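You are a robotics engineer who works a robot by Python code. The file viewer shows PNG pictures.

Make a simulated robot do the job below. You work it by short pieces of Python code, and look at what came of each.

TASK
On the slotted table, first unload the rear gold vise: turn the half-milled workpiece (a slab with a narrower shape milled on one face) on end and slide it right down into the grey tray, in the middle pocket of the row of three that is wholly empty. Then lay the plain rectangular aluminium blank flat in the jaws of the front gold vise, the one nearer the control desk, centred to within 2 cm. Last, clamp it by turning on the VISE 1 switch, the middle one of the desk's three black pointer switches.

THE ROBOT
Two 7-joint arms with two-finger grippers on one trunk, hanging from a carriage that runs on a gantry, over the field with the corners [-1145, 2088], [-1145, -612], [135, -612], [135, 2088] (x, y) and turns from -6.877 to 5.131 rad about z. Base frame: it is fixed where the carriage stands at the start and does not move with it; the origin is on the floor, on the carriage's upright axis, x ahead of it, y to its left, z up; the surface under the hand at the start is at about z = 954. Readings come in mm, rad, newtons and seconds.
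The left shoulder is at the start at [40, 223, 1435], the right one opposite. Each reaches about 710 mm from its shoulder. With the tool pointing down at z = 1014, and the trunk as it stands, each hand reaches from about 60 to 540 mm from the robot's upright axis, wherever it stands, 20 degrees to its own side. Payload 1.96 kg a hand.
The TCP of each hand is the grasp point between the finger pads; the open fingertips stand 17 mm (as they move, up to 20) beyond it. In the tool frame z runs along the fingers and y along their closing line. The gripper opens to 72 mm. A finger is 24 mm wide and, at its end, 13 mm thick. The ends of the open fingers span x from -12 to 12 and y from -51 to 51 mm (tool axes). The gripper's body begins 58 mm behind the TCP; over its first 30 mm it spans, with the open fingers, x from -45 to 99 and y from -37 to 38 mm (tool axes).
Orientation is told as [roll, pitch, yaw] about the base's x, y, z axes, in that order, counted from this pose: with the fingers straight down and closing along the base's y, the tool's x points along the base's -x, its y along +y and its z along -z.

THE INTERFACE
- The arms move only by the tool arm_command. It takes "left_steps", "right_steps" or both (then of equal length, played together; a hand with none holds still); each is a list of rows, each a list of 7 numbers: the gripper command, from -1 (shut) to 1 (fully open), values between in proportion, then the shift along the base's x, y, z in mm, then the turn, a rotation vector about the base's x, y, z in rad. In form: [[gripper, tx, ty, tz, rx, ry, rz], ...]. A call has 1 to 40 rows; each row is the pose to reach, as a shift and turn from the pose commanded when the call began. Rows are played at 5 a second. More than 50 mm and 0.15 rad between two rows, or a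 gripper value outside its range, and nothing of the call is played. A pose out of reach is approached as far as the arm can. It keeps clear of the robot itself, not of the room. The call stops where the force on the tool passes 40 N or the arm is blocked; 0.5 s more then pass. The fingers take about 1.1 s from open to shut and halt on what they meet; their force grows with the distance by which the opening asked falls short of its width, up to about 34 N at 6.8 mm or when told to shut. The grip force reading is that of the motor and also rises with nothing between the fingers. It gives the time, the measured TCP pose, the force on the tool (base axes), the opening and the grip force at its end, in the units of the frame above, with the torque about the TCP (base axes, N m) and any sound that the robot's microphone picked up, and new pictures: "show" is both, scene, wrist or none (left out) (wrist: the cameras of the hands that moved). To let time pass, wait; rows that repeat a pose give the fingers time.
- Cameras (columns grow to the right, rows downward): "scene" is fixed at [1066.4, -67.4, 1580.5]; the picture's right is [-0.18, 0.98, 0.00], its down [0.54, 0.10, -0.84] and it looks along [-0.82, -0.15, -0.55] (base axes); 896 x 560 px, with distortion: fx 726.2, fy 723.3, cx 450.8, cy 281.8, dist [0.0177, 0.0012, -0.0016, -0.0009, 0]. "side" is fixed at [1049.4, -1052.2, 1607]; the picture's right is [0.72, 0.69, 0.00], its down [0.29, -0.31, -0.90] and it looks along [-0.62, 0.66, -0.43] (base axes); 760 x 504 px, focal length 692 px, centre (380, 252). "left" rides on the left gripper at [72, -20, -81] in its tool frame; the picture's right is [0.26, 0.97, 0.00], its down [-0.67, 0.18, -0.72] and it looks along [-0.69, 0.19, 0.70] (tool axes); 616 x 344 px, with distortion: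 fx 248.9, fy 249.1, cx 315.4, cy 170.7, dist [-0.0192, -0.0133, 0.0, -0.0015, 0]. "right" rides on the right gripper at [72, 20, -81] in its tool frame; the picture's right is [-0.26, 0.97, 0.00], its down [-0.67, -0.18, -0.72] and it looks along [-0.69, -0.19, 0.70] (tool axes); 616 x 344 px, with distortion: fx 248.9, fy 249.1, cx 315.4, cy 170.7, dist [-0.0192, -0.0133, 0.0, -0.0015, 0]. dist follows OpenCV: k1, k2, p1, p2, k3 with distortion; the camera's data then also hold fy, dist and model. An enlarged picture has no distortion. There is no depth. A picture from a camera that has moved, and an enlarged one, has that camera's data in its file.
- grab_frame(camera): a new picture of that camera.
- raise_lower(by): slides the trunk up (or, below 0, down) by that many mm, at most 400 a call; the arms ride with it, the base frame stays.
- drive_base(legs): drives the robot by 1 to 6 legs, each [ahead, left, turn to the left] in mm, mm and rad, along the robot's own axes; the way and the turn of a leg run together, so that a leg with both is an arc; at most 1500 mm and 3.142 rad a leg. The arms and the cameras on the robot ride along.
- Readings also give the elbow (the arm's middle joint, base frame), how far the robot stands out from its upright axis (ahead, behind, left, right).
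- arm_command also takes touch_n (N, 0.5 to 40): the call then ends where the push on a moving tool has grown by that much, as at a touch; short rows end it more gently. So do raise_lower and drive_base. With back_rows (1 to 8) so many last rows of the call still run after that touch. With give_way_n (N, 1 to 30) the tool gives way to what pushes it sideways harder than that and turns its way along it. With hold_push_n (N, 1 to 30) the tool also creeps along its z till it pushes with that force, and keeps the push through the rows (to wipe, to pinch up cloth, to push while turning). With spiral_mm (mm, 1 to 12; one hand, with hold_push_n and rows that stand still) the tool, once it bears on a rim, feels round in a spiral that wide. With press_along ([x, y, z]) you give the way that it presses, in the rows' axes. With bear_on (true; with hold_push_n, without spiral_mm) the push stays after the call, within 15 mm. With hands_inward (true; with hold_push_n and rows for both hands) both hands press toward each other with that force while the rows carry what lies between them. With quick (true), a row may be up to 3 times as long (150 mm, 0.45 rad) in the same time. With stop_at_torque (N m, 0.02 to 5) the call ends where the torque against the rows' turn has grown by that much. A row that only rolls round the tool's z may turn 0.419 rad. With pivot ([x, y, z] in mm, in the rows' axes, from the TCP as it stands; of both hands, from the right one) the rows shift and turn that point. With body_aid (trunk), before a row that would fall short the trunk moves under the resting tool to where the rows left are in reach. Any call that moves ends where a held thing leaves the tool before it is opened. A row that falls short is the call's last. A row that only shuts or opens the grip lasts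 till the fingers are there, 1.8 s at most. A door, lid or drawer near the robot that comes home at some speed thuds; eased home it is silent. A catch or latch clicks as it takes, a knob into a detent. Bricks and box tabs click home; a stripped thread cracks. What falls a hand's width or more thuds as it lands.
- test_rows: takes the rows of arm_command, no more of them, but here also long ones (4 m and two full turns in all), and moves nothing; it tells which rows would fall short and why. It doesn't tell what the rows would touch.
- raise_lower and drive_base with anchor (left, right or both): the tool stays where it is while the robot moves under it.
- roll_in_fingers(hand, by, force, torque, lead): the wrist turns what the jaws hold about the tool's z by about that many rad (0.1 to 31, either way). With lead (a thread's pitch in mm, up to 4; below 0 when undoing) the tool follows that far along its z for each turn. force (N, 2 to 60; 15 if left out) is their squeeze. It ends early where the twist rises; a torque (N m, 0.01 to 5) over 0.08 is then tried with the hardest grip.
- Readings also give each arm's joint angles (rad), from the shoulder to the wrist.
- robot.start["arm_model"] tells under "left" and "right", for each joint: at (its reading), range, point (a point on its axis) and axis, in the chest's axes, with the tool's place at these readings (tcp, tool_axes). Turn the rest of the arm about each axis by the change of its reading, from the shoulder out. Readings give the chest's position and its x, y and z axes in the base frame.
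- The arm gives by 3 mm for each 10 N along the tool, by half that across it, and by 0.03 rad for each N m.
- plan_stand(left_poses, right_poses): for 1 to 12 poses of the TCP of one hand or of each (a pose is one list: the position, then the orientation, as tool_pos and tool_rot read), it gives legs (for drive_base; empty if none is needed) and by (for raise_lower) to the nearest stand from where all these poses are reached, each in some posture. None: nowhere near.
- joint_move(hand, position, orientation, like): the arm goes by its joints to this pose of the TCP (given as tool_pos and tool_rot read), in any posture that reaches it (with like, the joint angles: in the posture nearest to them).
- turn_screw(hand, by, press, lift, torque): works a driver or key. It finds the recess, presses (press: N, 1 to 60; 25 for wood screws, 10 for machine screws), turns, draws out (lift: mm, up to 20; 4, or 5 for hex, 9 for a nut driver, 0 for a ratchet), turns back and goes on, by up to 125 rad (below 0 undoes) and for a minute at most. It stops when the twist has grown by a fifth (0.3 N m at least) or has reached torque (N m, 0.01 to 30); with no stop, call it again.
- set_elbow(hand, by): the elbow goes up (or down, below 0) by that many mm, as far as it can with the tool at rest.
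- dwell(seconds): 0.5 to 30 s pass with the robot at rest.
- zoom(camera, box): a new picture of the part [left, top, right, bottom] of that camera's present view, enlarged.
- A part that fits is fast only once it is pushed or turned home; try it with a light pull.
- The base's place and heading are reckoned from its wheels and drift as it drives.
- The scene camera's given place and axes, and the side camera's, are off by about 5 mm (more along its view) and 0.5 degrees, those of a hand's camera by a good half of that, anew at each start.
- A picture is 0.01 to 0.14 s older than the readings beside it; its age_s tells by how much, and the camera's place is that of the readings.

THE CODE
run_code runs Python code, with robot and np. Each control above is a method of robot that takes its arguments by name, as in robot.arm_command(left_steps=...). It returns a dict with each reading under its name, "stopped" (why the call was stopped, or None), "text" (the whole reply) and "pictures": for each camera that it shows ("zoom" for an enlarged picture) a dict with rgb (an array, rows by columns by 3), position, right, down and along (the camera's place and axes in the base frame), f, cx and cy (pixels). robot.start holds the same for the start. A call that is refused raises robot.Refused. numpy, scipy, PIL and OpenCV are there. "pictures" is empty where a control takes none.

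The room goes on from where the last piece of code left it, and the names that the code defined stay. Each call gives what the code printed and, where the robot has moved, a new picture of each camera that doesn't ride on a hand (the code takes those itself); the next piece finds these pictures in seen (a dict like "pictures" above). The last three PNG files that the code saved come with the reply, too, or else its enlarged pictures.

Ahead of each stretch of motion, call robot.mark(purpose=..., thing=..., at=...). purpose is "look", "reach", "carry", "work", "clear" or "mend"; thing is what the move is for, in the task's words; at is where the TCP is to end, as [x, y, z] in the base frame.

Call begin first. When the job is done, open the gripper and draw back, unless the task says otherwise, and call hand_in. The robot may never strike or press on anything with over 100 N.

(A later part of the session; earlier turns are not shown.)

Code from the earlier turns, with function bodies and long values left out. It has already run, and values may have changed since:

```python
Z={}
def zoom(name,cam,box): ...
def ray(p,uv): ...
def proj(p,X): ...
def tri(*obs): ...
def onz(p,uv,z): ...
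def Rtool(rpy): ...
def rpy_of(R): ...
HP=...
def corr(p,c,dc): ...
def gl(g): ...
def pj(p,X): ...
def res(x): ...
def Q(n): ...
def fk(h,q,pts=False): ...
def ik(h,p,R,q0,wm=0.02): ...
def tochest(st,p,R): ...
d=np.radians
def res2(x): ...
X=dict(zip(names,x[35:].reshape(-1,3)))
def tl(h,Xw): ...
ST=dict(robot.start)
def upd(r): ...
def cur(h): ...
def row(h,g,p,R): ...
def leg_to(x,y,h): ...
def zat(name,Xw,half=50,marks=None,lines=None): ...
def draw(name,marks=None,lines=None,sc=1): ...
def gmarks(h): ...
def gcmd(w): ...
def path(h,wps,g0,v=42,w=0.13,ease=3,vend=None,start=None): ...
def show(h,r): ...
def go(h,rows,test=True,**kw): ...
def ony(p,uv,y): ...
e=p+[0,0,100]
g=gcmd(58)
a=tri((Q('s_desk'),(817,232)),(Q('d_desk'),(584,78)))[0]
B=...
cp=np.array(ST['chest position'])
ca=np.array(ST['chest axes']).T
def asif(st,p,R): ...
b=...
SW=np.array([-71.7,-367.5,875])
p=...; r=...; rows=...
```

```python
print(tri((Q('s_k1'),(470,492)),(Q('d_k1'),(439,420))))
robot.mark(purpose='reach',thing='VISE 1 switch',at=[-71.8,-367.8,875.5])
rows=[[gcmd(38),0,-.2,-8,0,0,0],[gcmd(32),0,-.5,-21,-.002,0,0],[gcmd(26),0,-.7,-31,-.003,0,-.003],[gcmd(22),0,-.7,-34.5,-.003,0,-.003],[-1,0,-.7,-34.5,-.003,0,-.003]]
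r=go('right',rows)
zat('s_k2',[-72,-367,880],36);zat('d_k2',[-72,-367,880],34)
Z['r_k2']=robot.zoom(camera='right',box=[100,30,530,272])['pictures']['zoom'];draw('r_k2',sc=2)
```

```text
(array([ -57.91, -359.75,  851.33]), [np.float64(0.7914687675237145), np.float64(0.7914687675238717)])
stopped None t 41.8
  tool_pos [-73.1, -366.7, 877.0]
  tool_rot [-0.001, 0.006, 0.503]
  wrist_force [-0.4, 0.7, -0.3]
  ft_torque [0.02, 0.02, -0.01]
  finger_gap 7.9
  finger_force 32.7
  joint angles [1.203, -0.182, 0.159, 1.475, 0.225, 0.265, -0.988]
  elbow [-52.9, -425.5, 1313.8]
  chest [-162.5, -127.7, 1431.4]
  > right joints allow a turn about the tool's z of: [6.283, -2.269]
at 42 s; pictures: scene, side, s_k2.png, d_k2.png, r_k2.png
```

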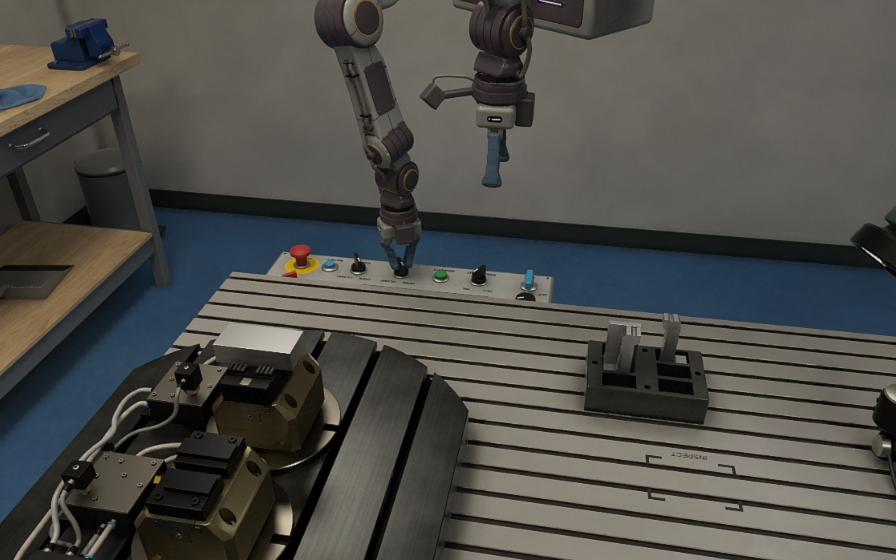

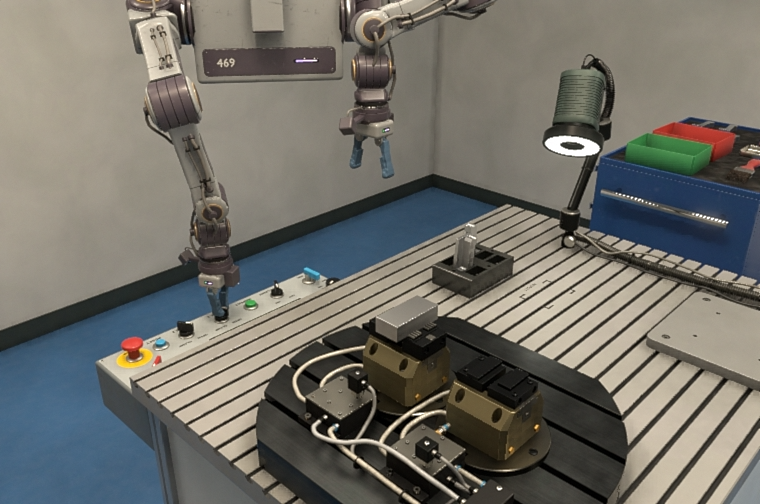

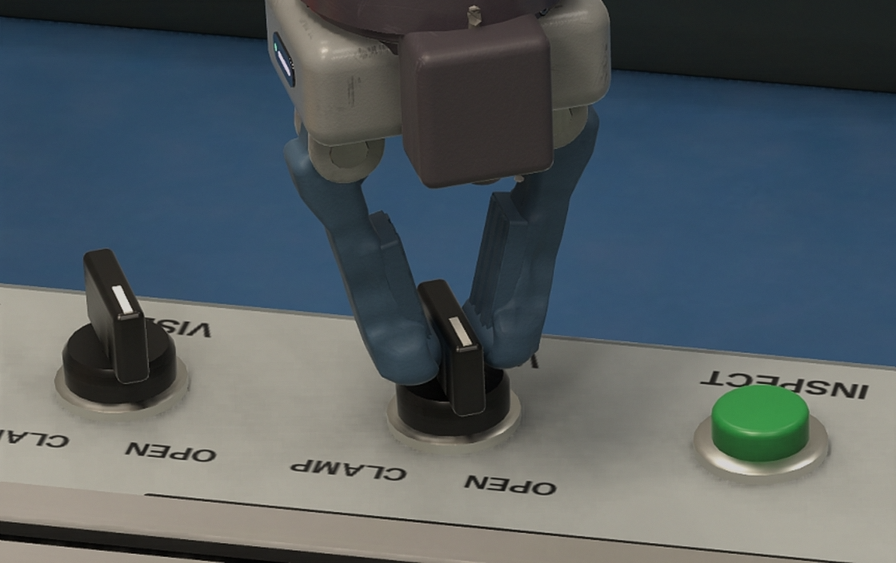

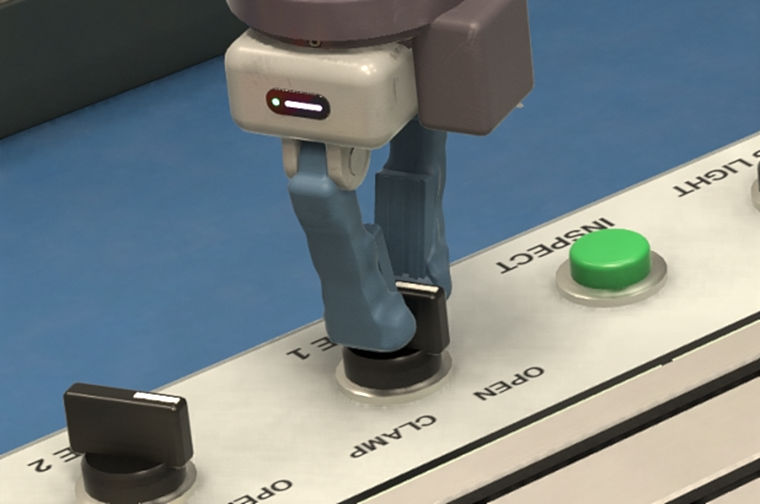

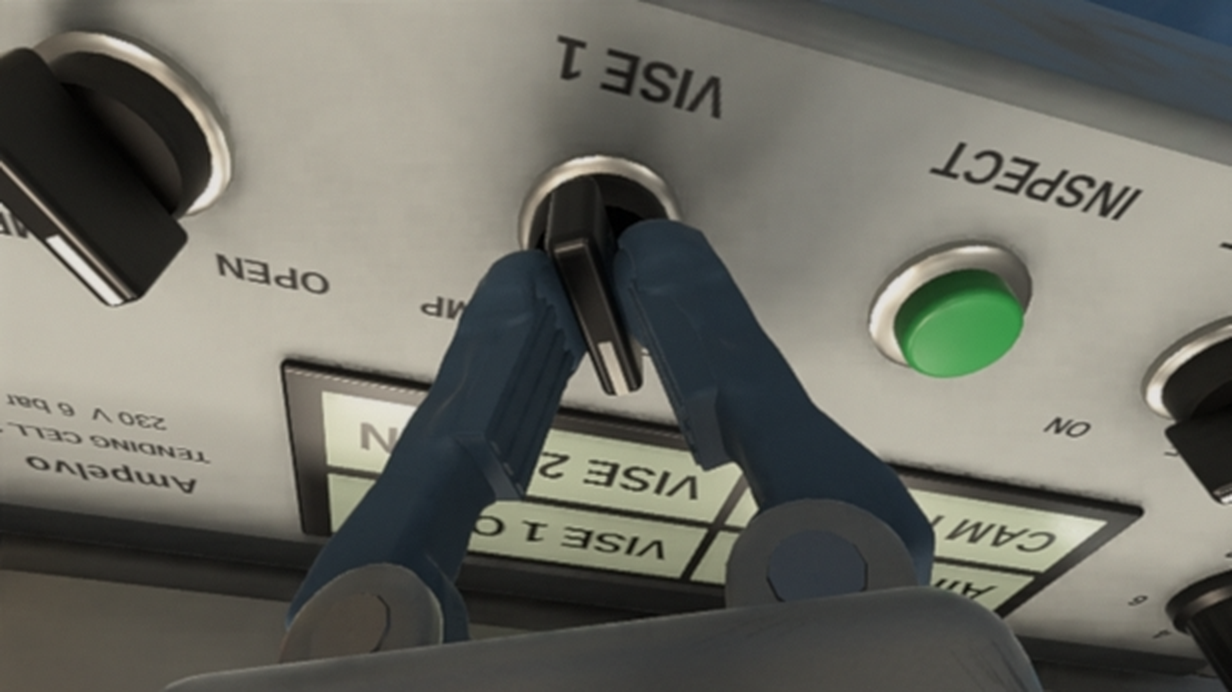

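```python
robot.mark(purpose='work',thing='VISE 1 switch',at=[-72,-367,877])
rows=[[-1,0,0,0,0,0,-a] for a in (.05,.15,.27,.39,.51,.63,.75,.86,.95,1.0,1.03)]
r=go('right',rows,stop_at_torque=0.5,pivot=[0.8,-0.2,0])
zat('s_k3',[-72,-367,880],36);zat('d_v3',[470,-390,1080],34)
Z['r_k3']=robot.zoom(camera='right',box=[60,20,570,306])['pictures']['zoom'];draw('r_k3',sc=2)
```

```text
stopped None t 44.4
  tool_pos [-72.4, -367.5, 876.9]
  tool_rot [-0.004, 0.008, -0.525]
  wrist_force [-2.2, -2.1, 4.2]
  ft_torque [0.05, -0.02, -0.02]
  finger_gap 7.9
  finger_force 33.8
  joint angles [1.134, 0.051, 0.463, 1.454, 0.424, 0.326, -0.239]
  elbow [-87.4, -466.2, 1298.1]
  chest [-161.8, -127.3, 1432.5]
  > right joints allow a turn about the tool's z of: [5.236, -3.316]
  > heard: click
at 44 s; pictures: scene, side, s_k3.png, d_v3.png, r_k3.png
```

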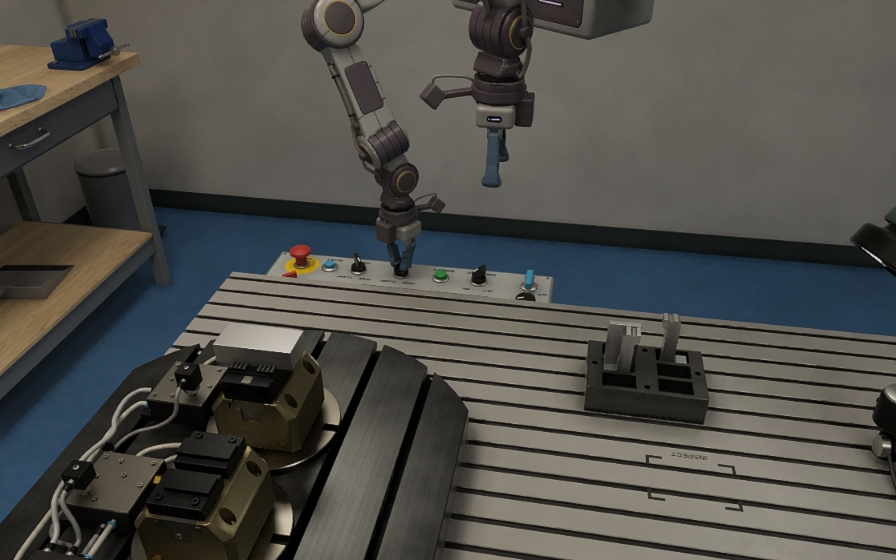

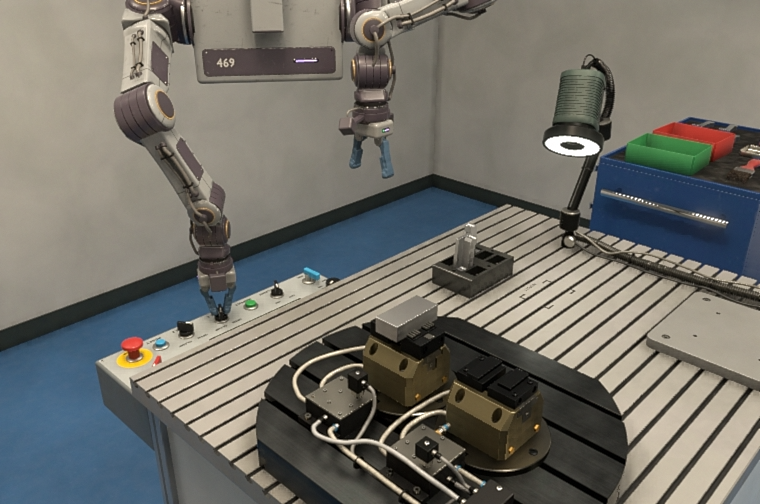

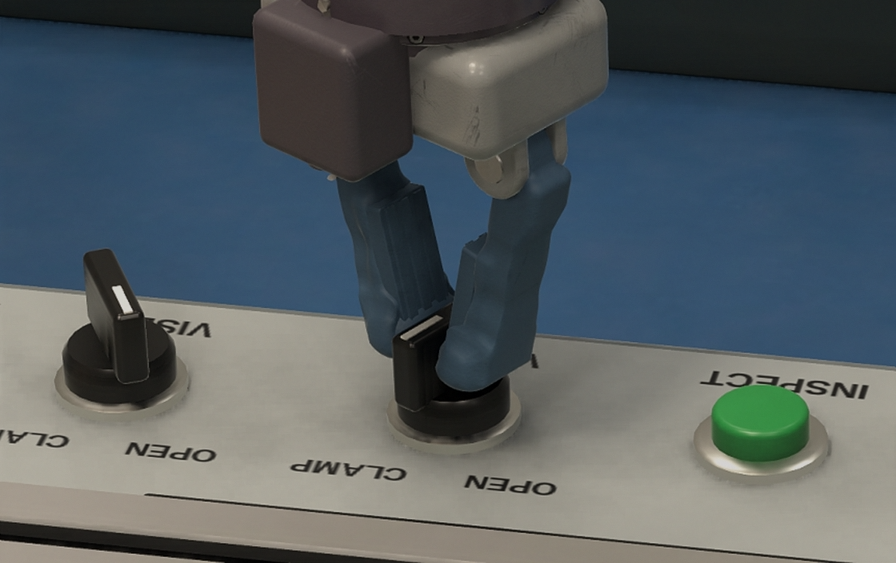

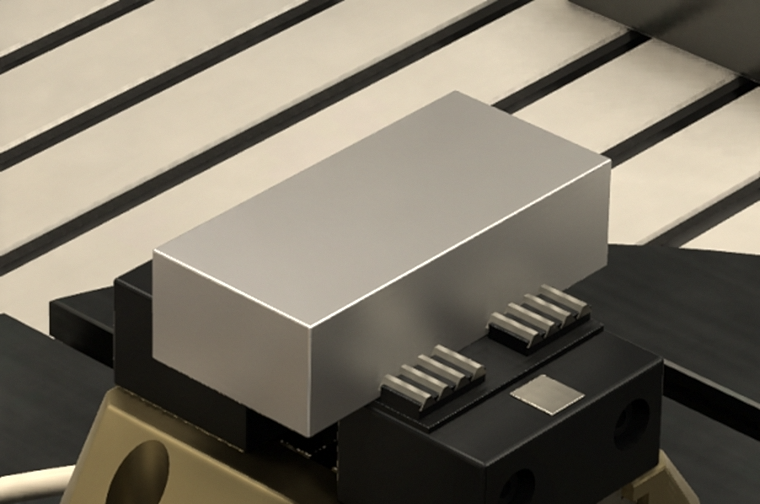

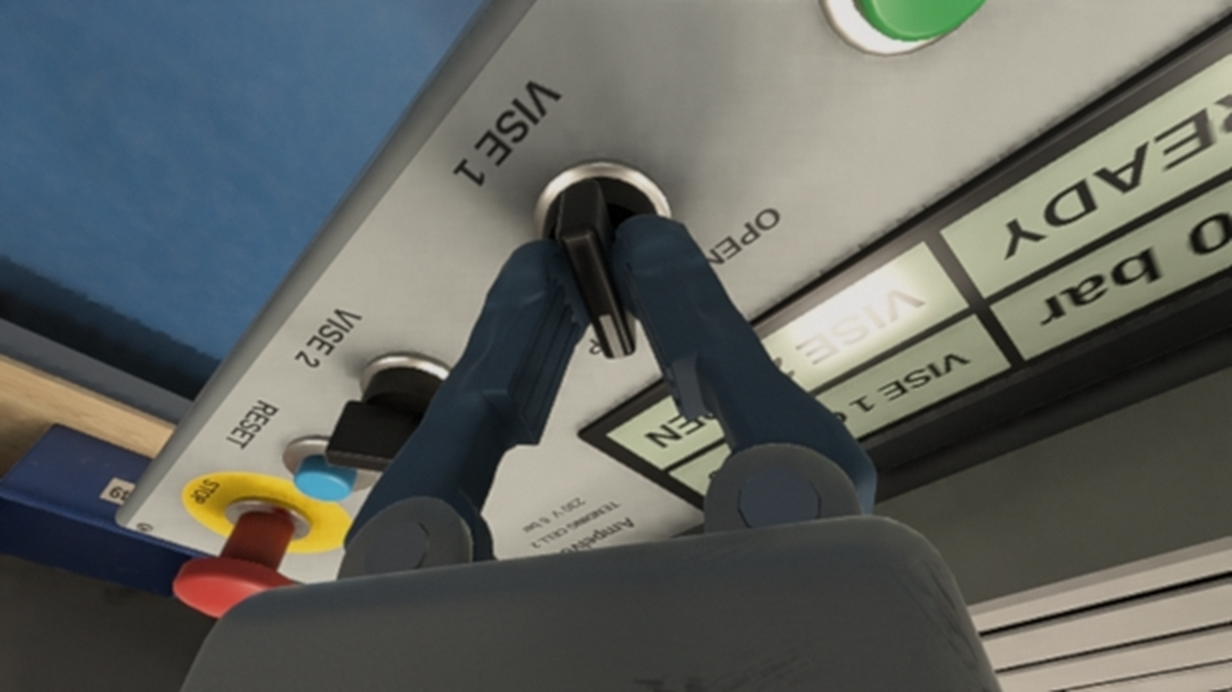

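```python
p,R=cur('right');e=p+[0,0,170]
robot.mark(purpose='clear',thing='VISE 1 switch',at=[float(a) for a in e])
g=gcmd(28)
rows=[[g,0,0,0,0,0,0]]+path('right',[(p+[0,0,130],None,1),(e,None,1)],g,v=38,ease=2)
r=go('right',rows)
zat('s_k4',[-72,-367,860],40);zat('s_v4',[470,-390,1080],48)
Z['r_k4']=robot.zoom(camera='right',box=[200,0,480,158])['pictures']['zoom'];draw('r_k4',sc=2)
```

```text
stopped None t 47.9
  tool_pos [-72.0, -367.5, 1045.7]
  tool_rot [-0.001, 0.002, -0.525]
  wrist_force [-0.1, 0.3, 0.3]
  ft_torque [0.02, 0.0, -0.01]
  finger_gap 71.6
  finger_force 0.1
  joint angles [1.684, 0.178, 0.623, 2.189, 0.698, 0.377, 0.073]
  elbow [-78.1, -508.8, 1438.8]
  chest [-162.3, -125.8, 1432.1]
  > right joints allow a turn about the tool's z of: [3.142, -3.316]
at 48 s; pictures: scene, side, s_k4.png, s_v4.png, r_k4.png
```

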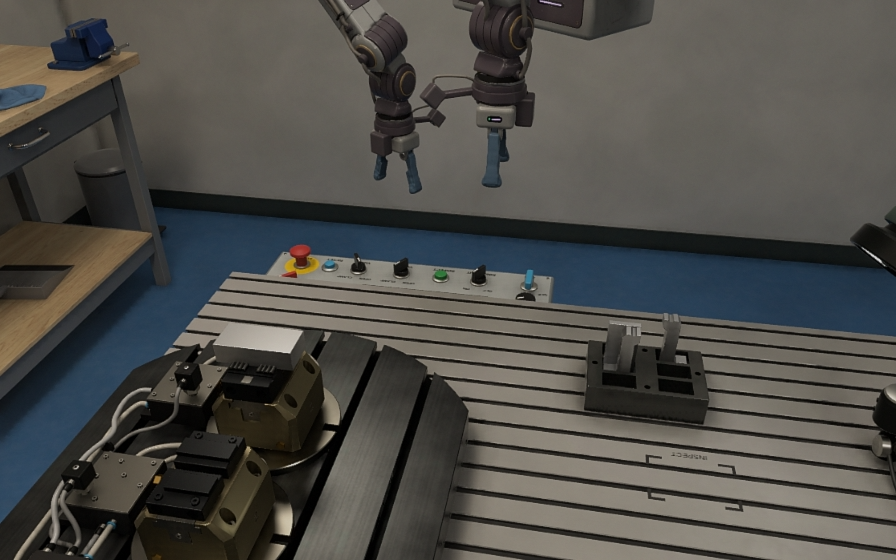

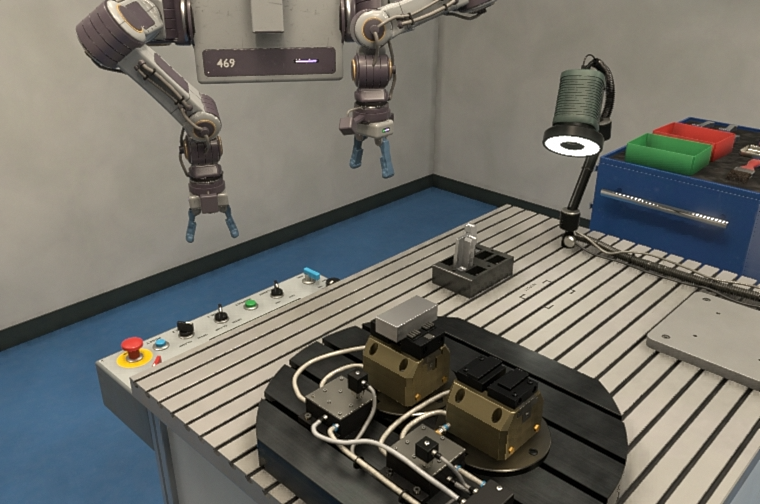

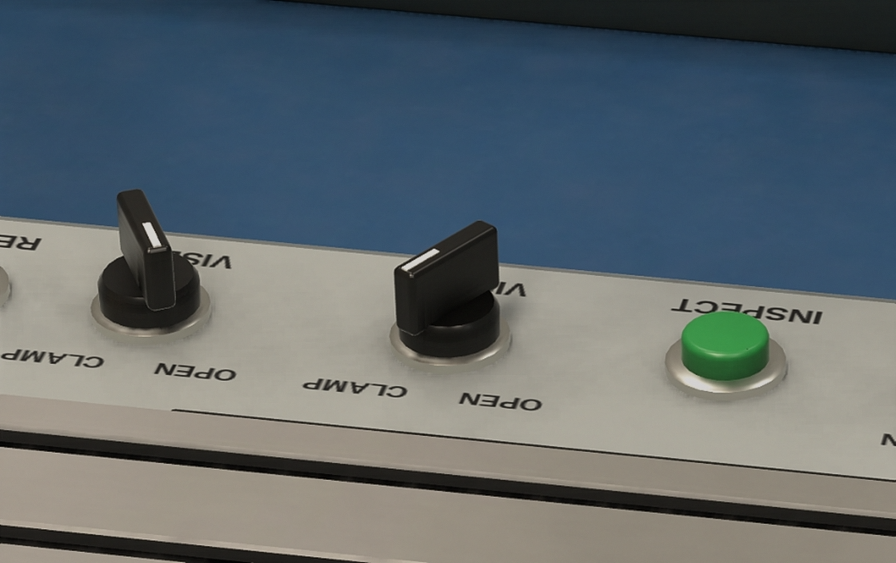

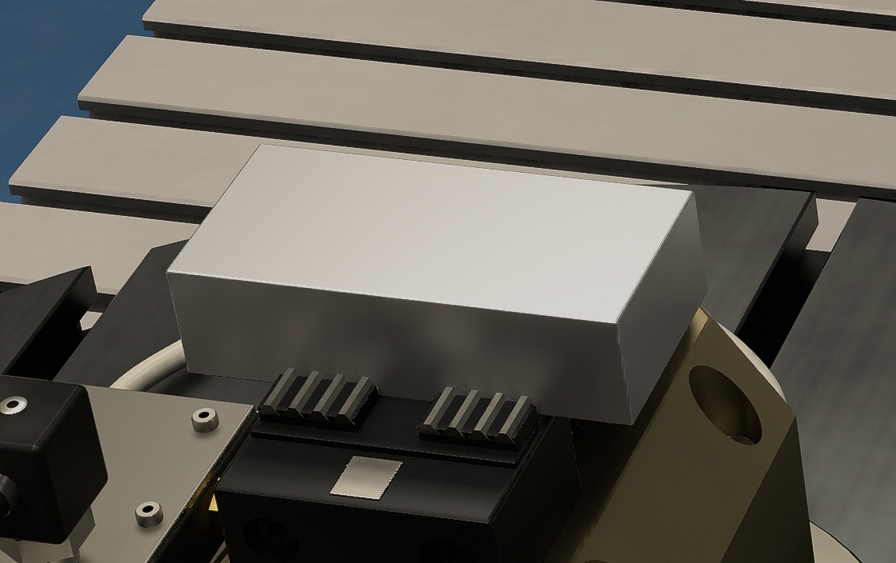

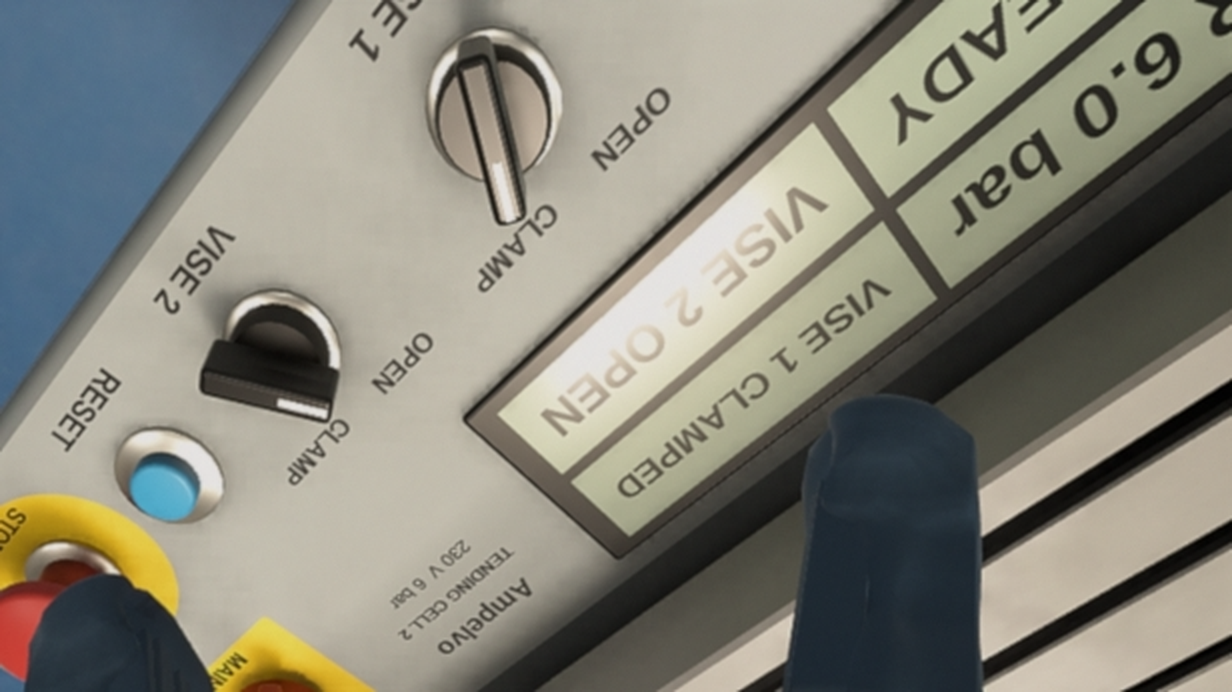

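```python
zat('s_t2',[265,55,965],52);zat('d_t2',[265,45,965],36)
B=np.array([tri((Q('s_v4'),a),(Q('d_v3'),b))[0] for a,b in [((261,145),(153,250)),((694,191),(455,90)),((617,323),(610,159)),((166,271),(310,326))]]);print(B,B.mean(0))
```

```text
[[ 449.68 -435.59 1092.78]
 [ 449.77 -346.17 1092.89]
 [ 491.15 -346.24 1092.9 ]
 [ 491.22 -435.67 1093.25]] [ 470.46 -390.92 1092.95]
at 48 s; pictures: s_t2.png, d_t2.png
```

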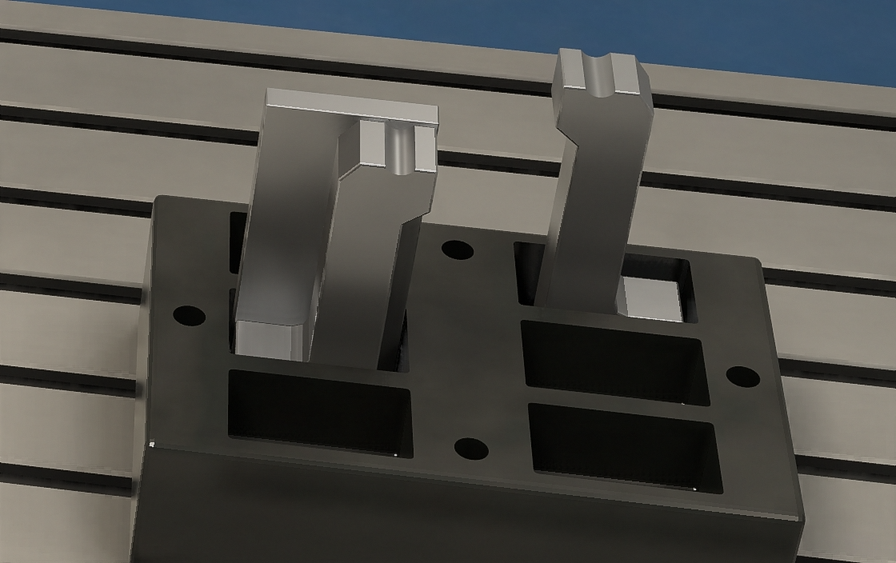

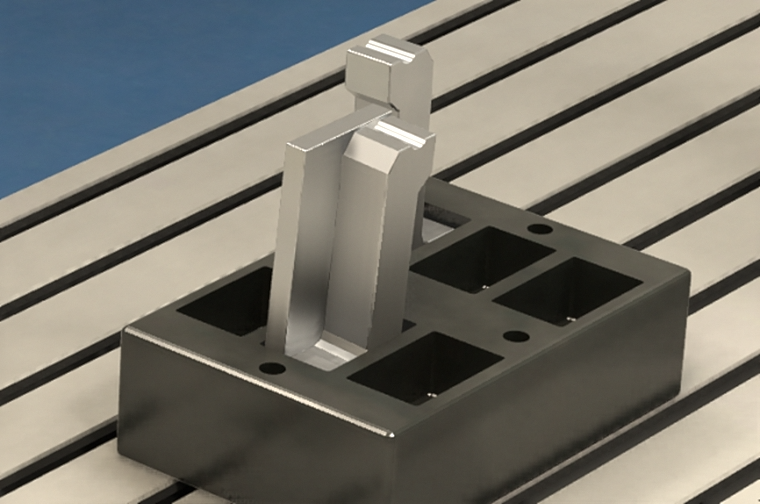

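Request:
hand_in()

```text
Handed in.
```

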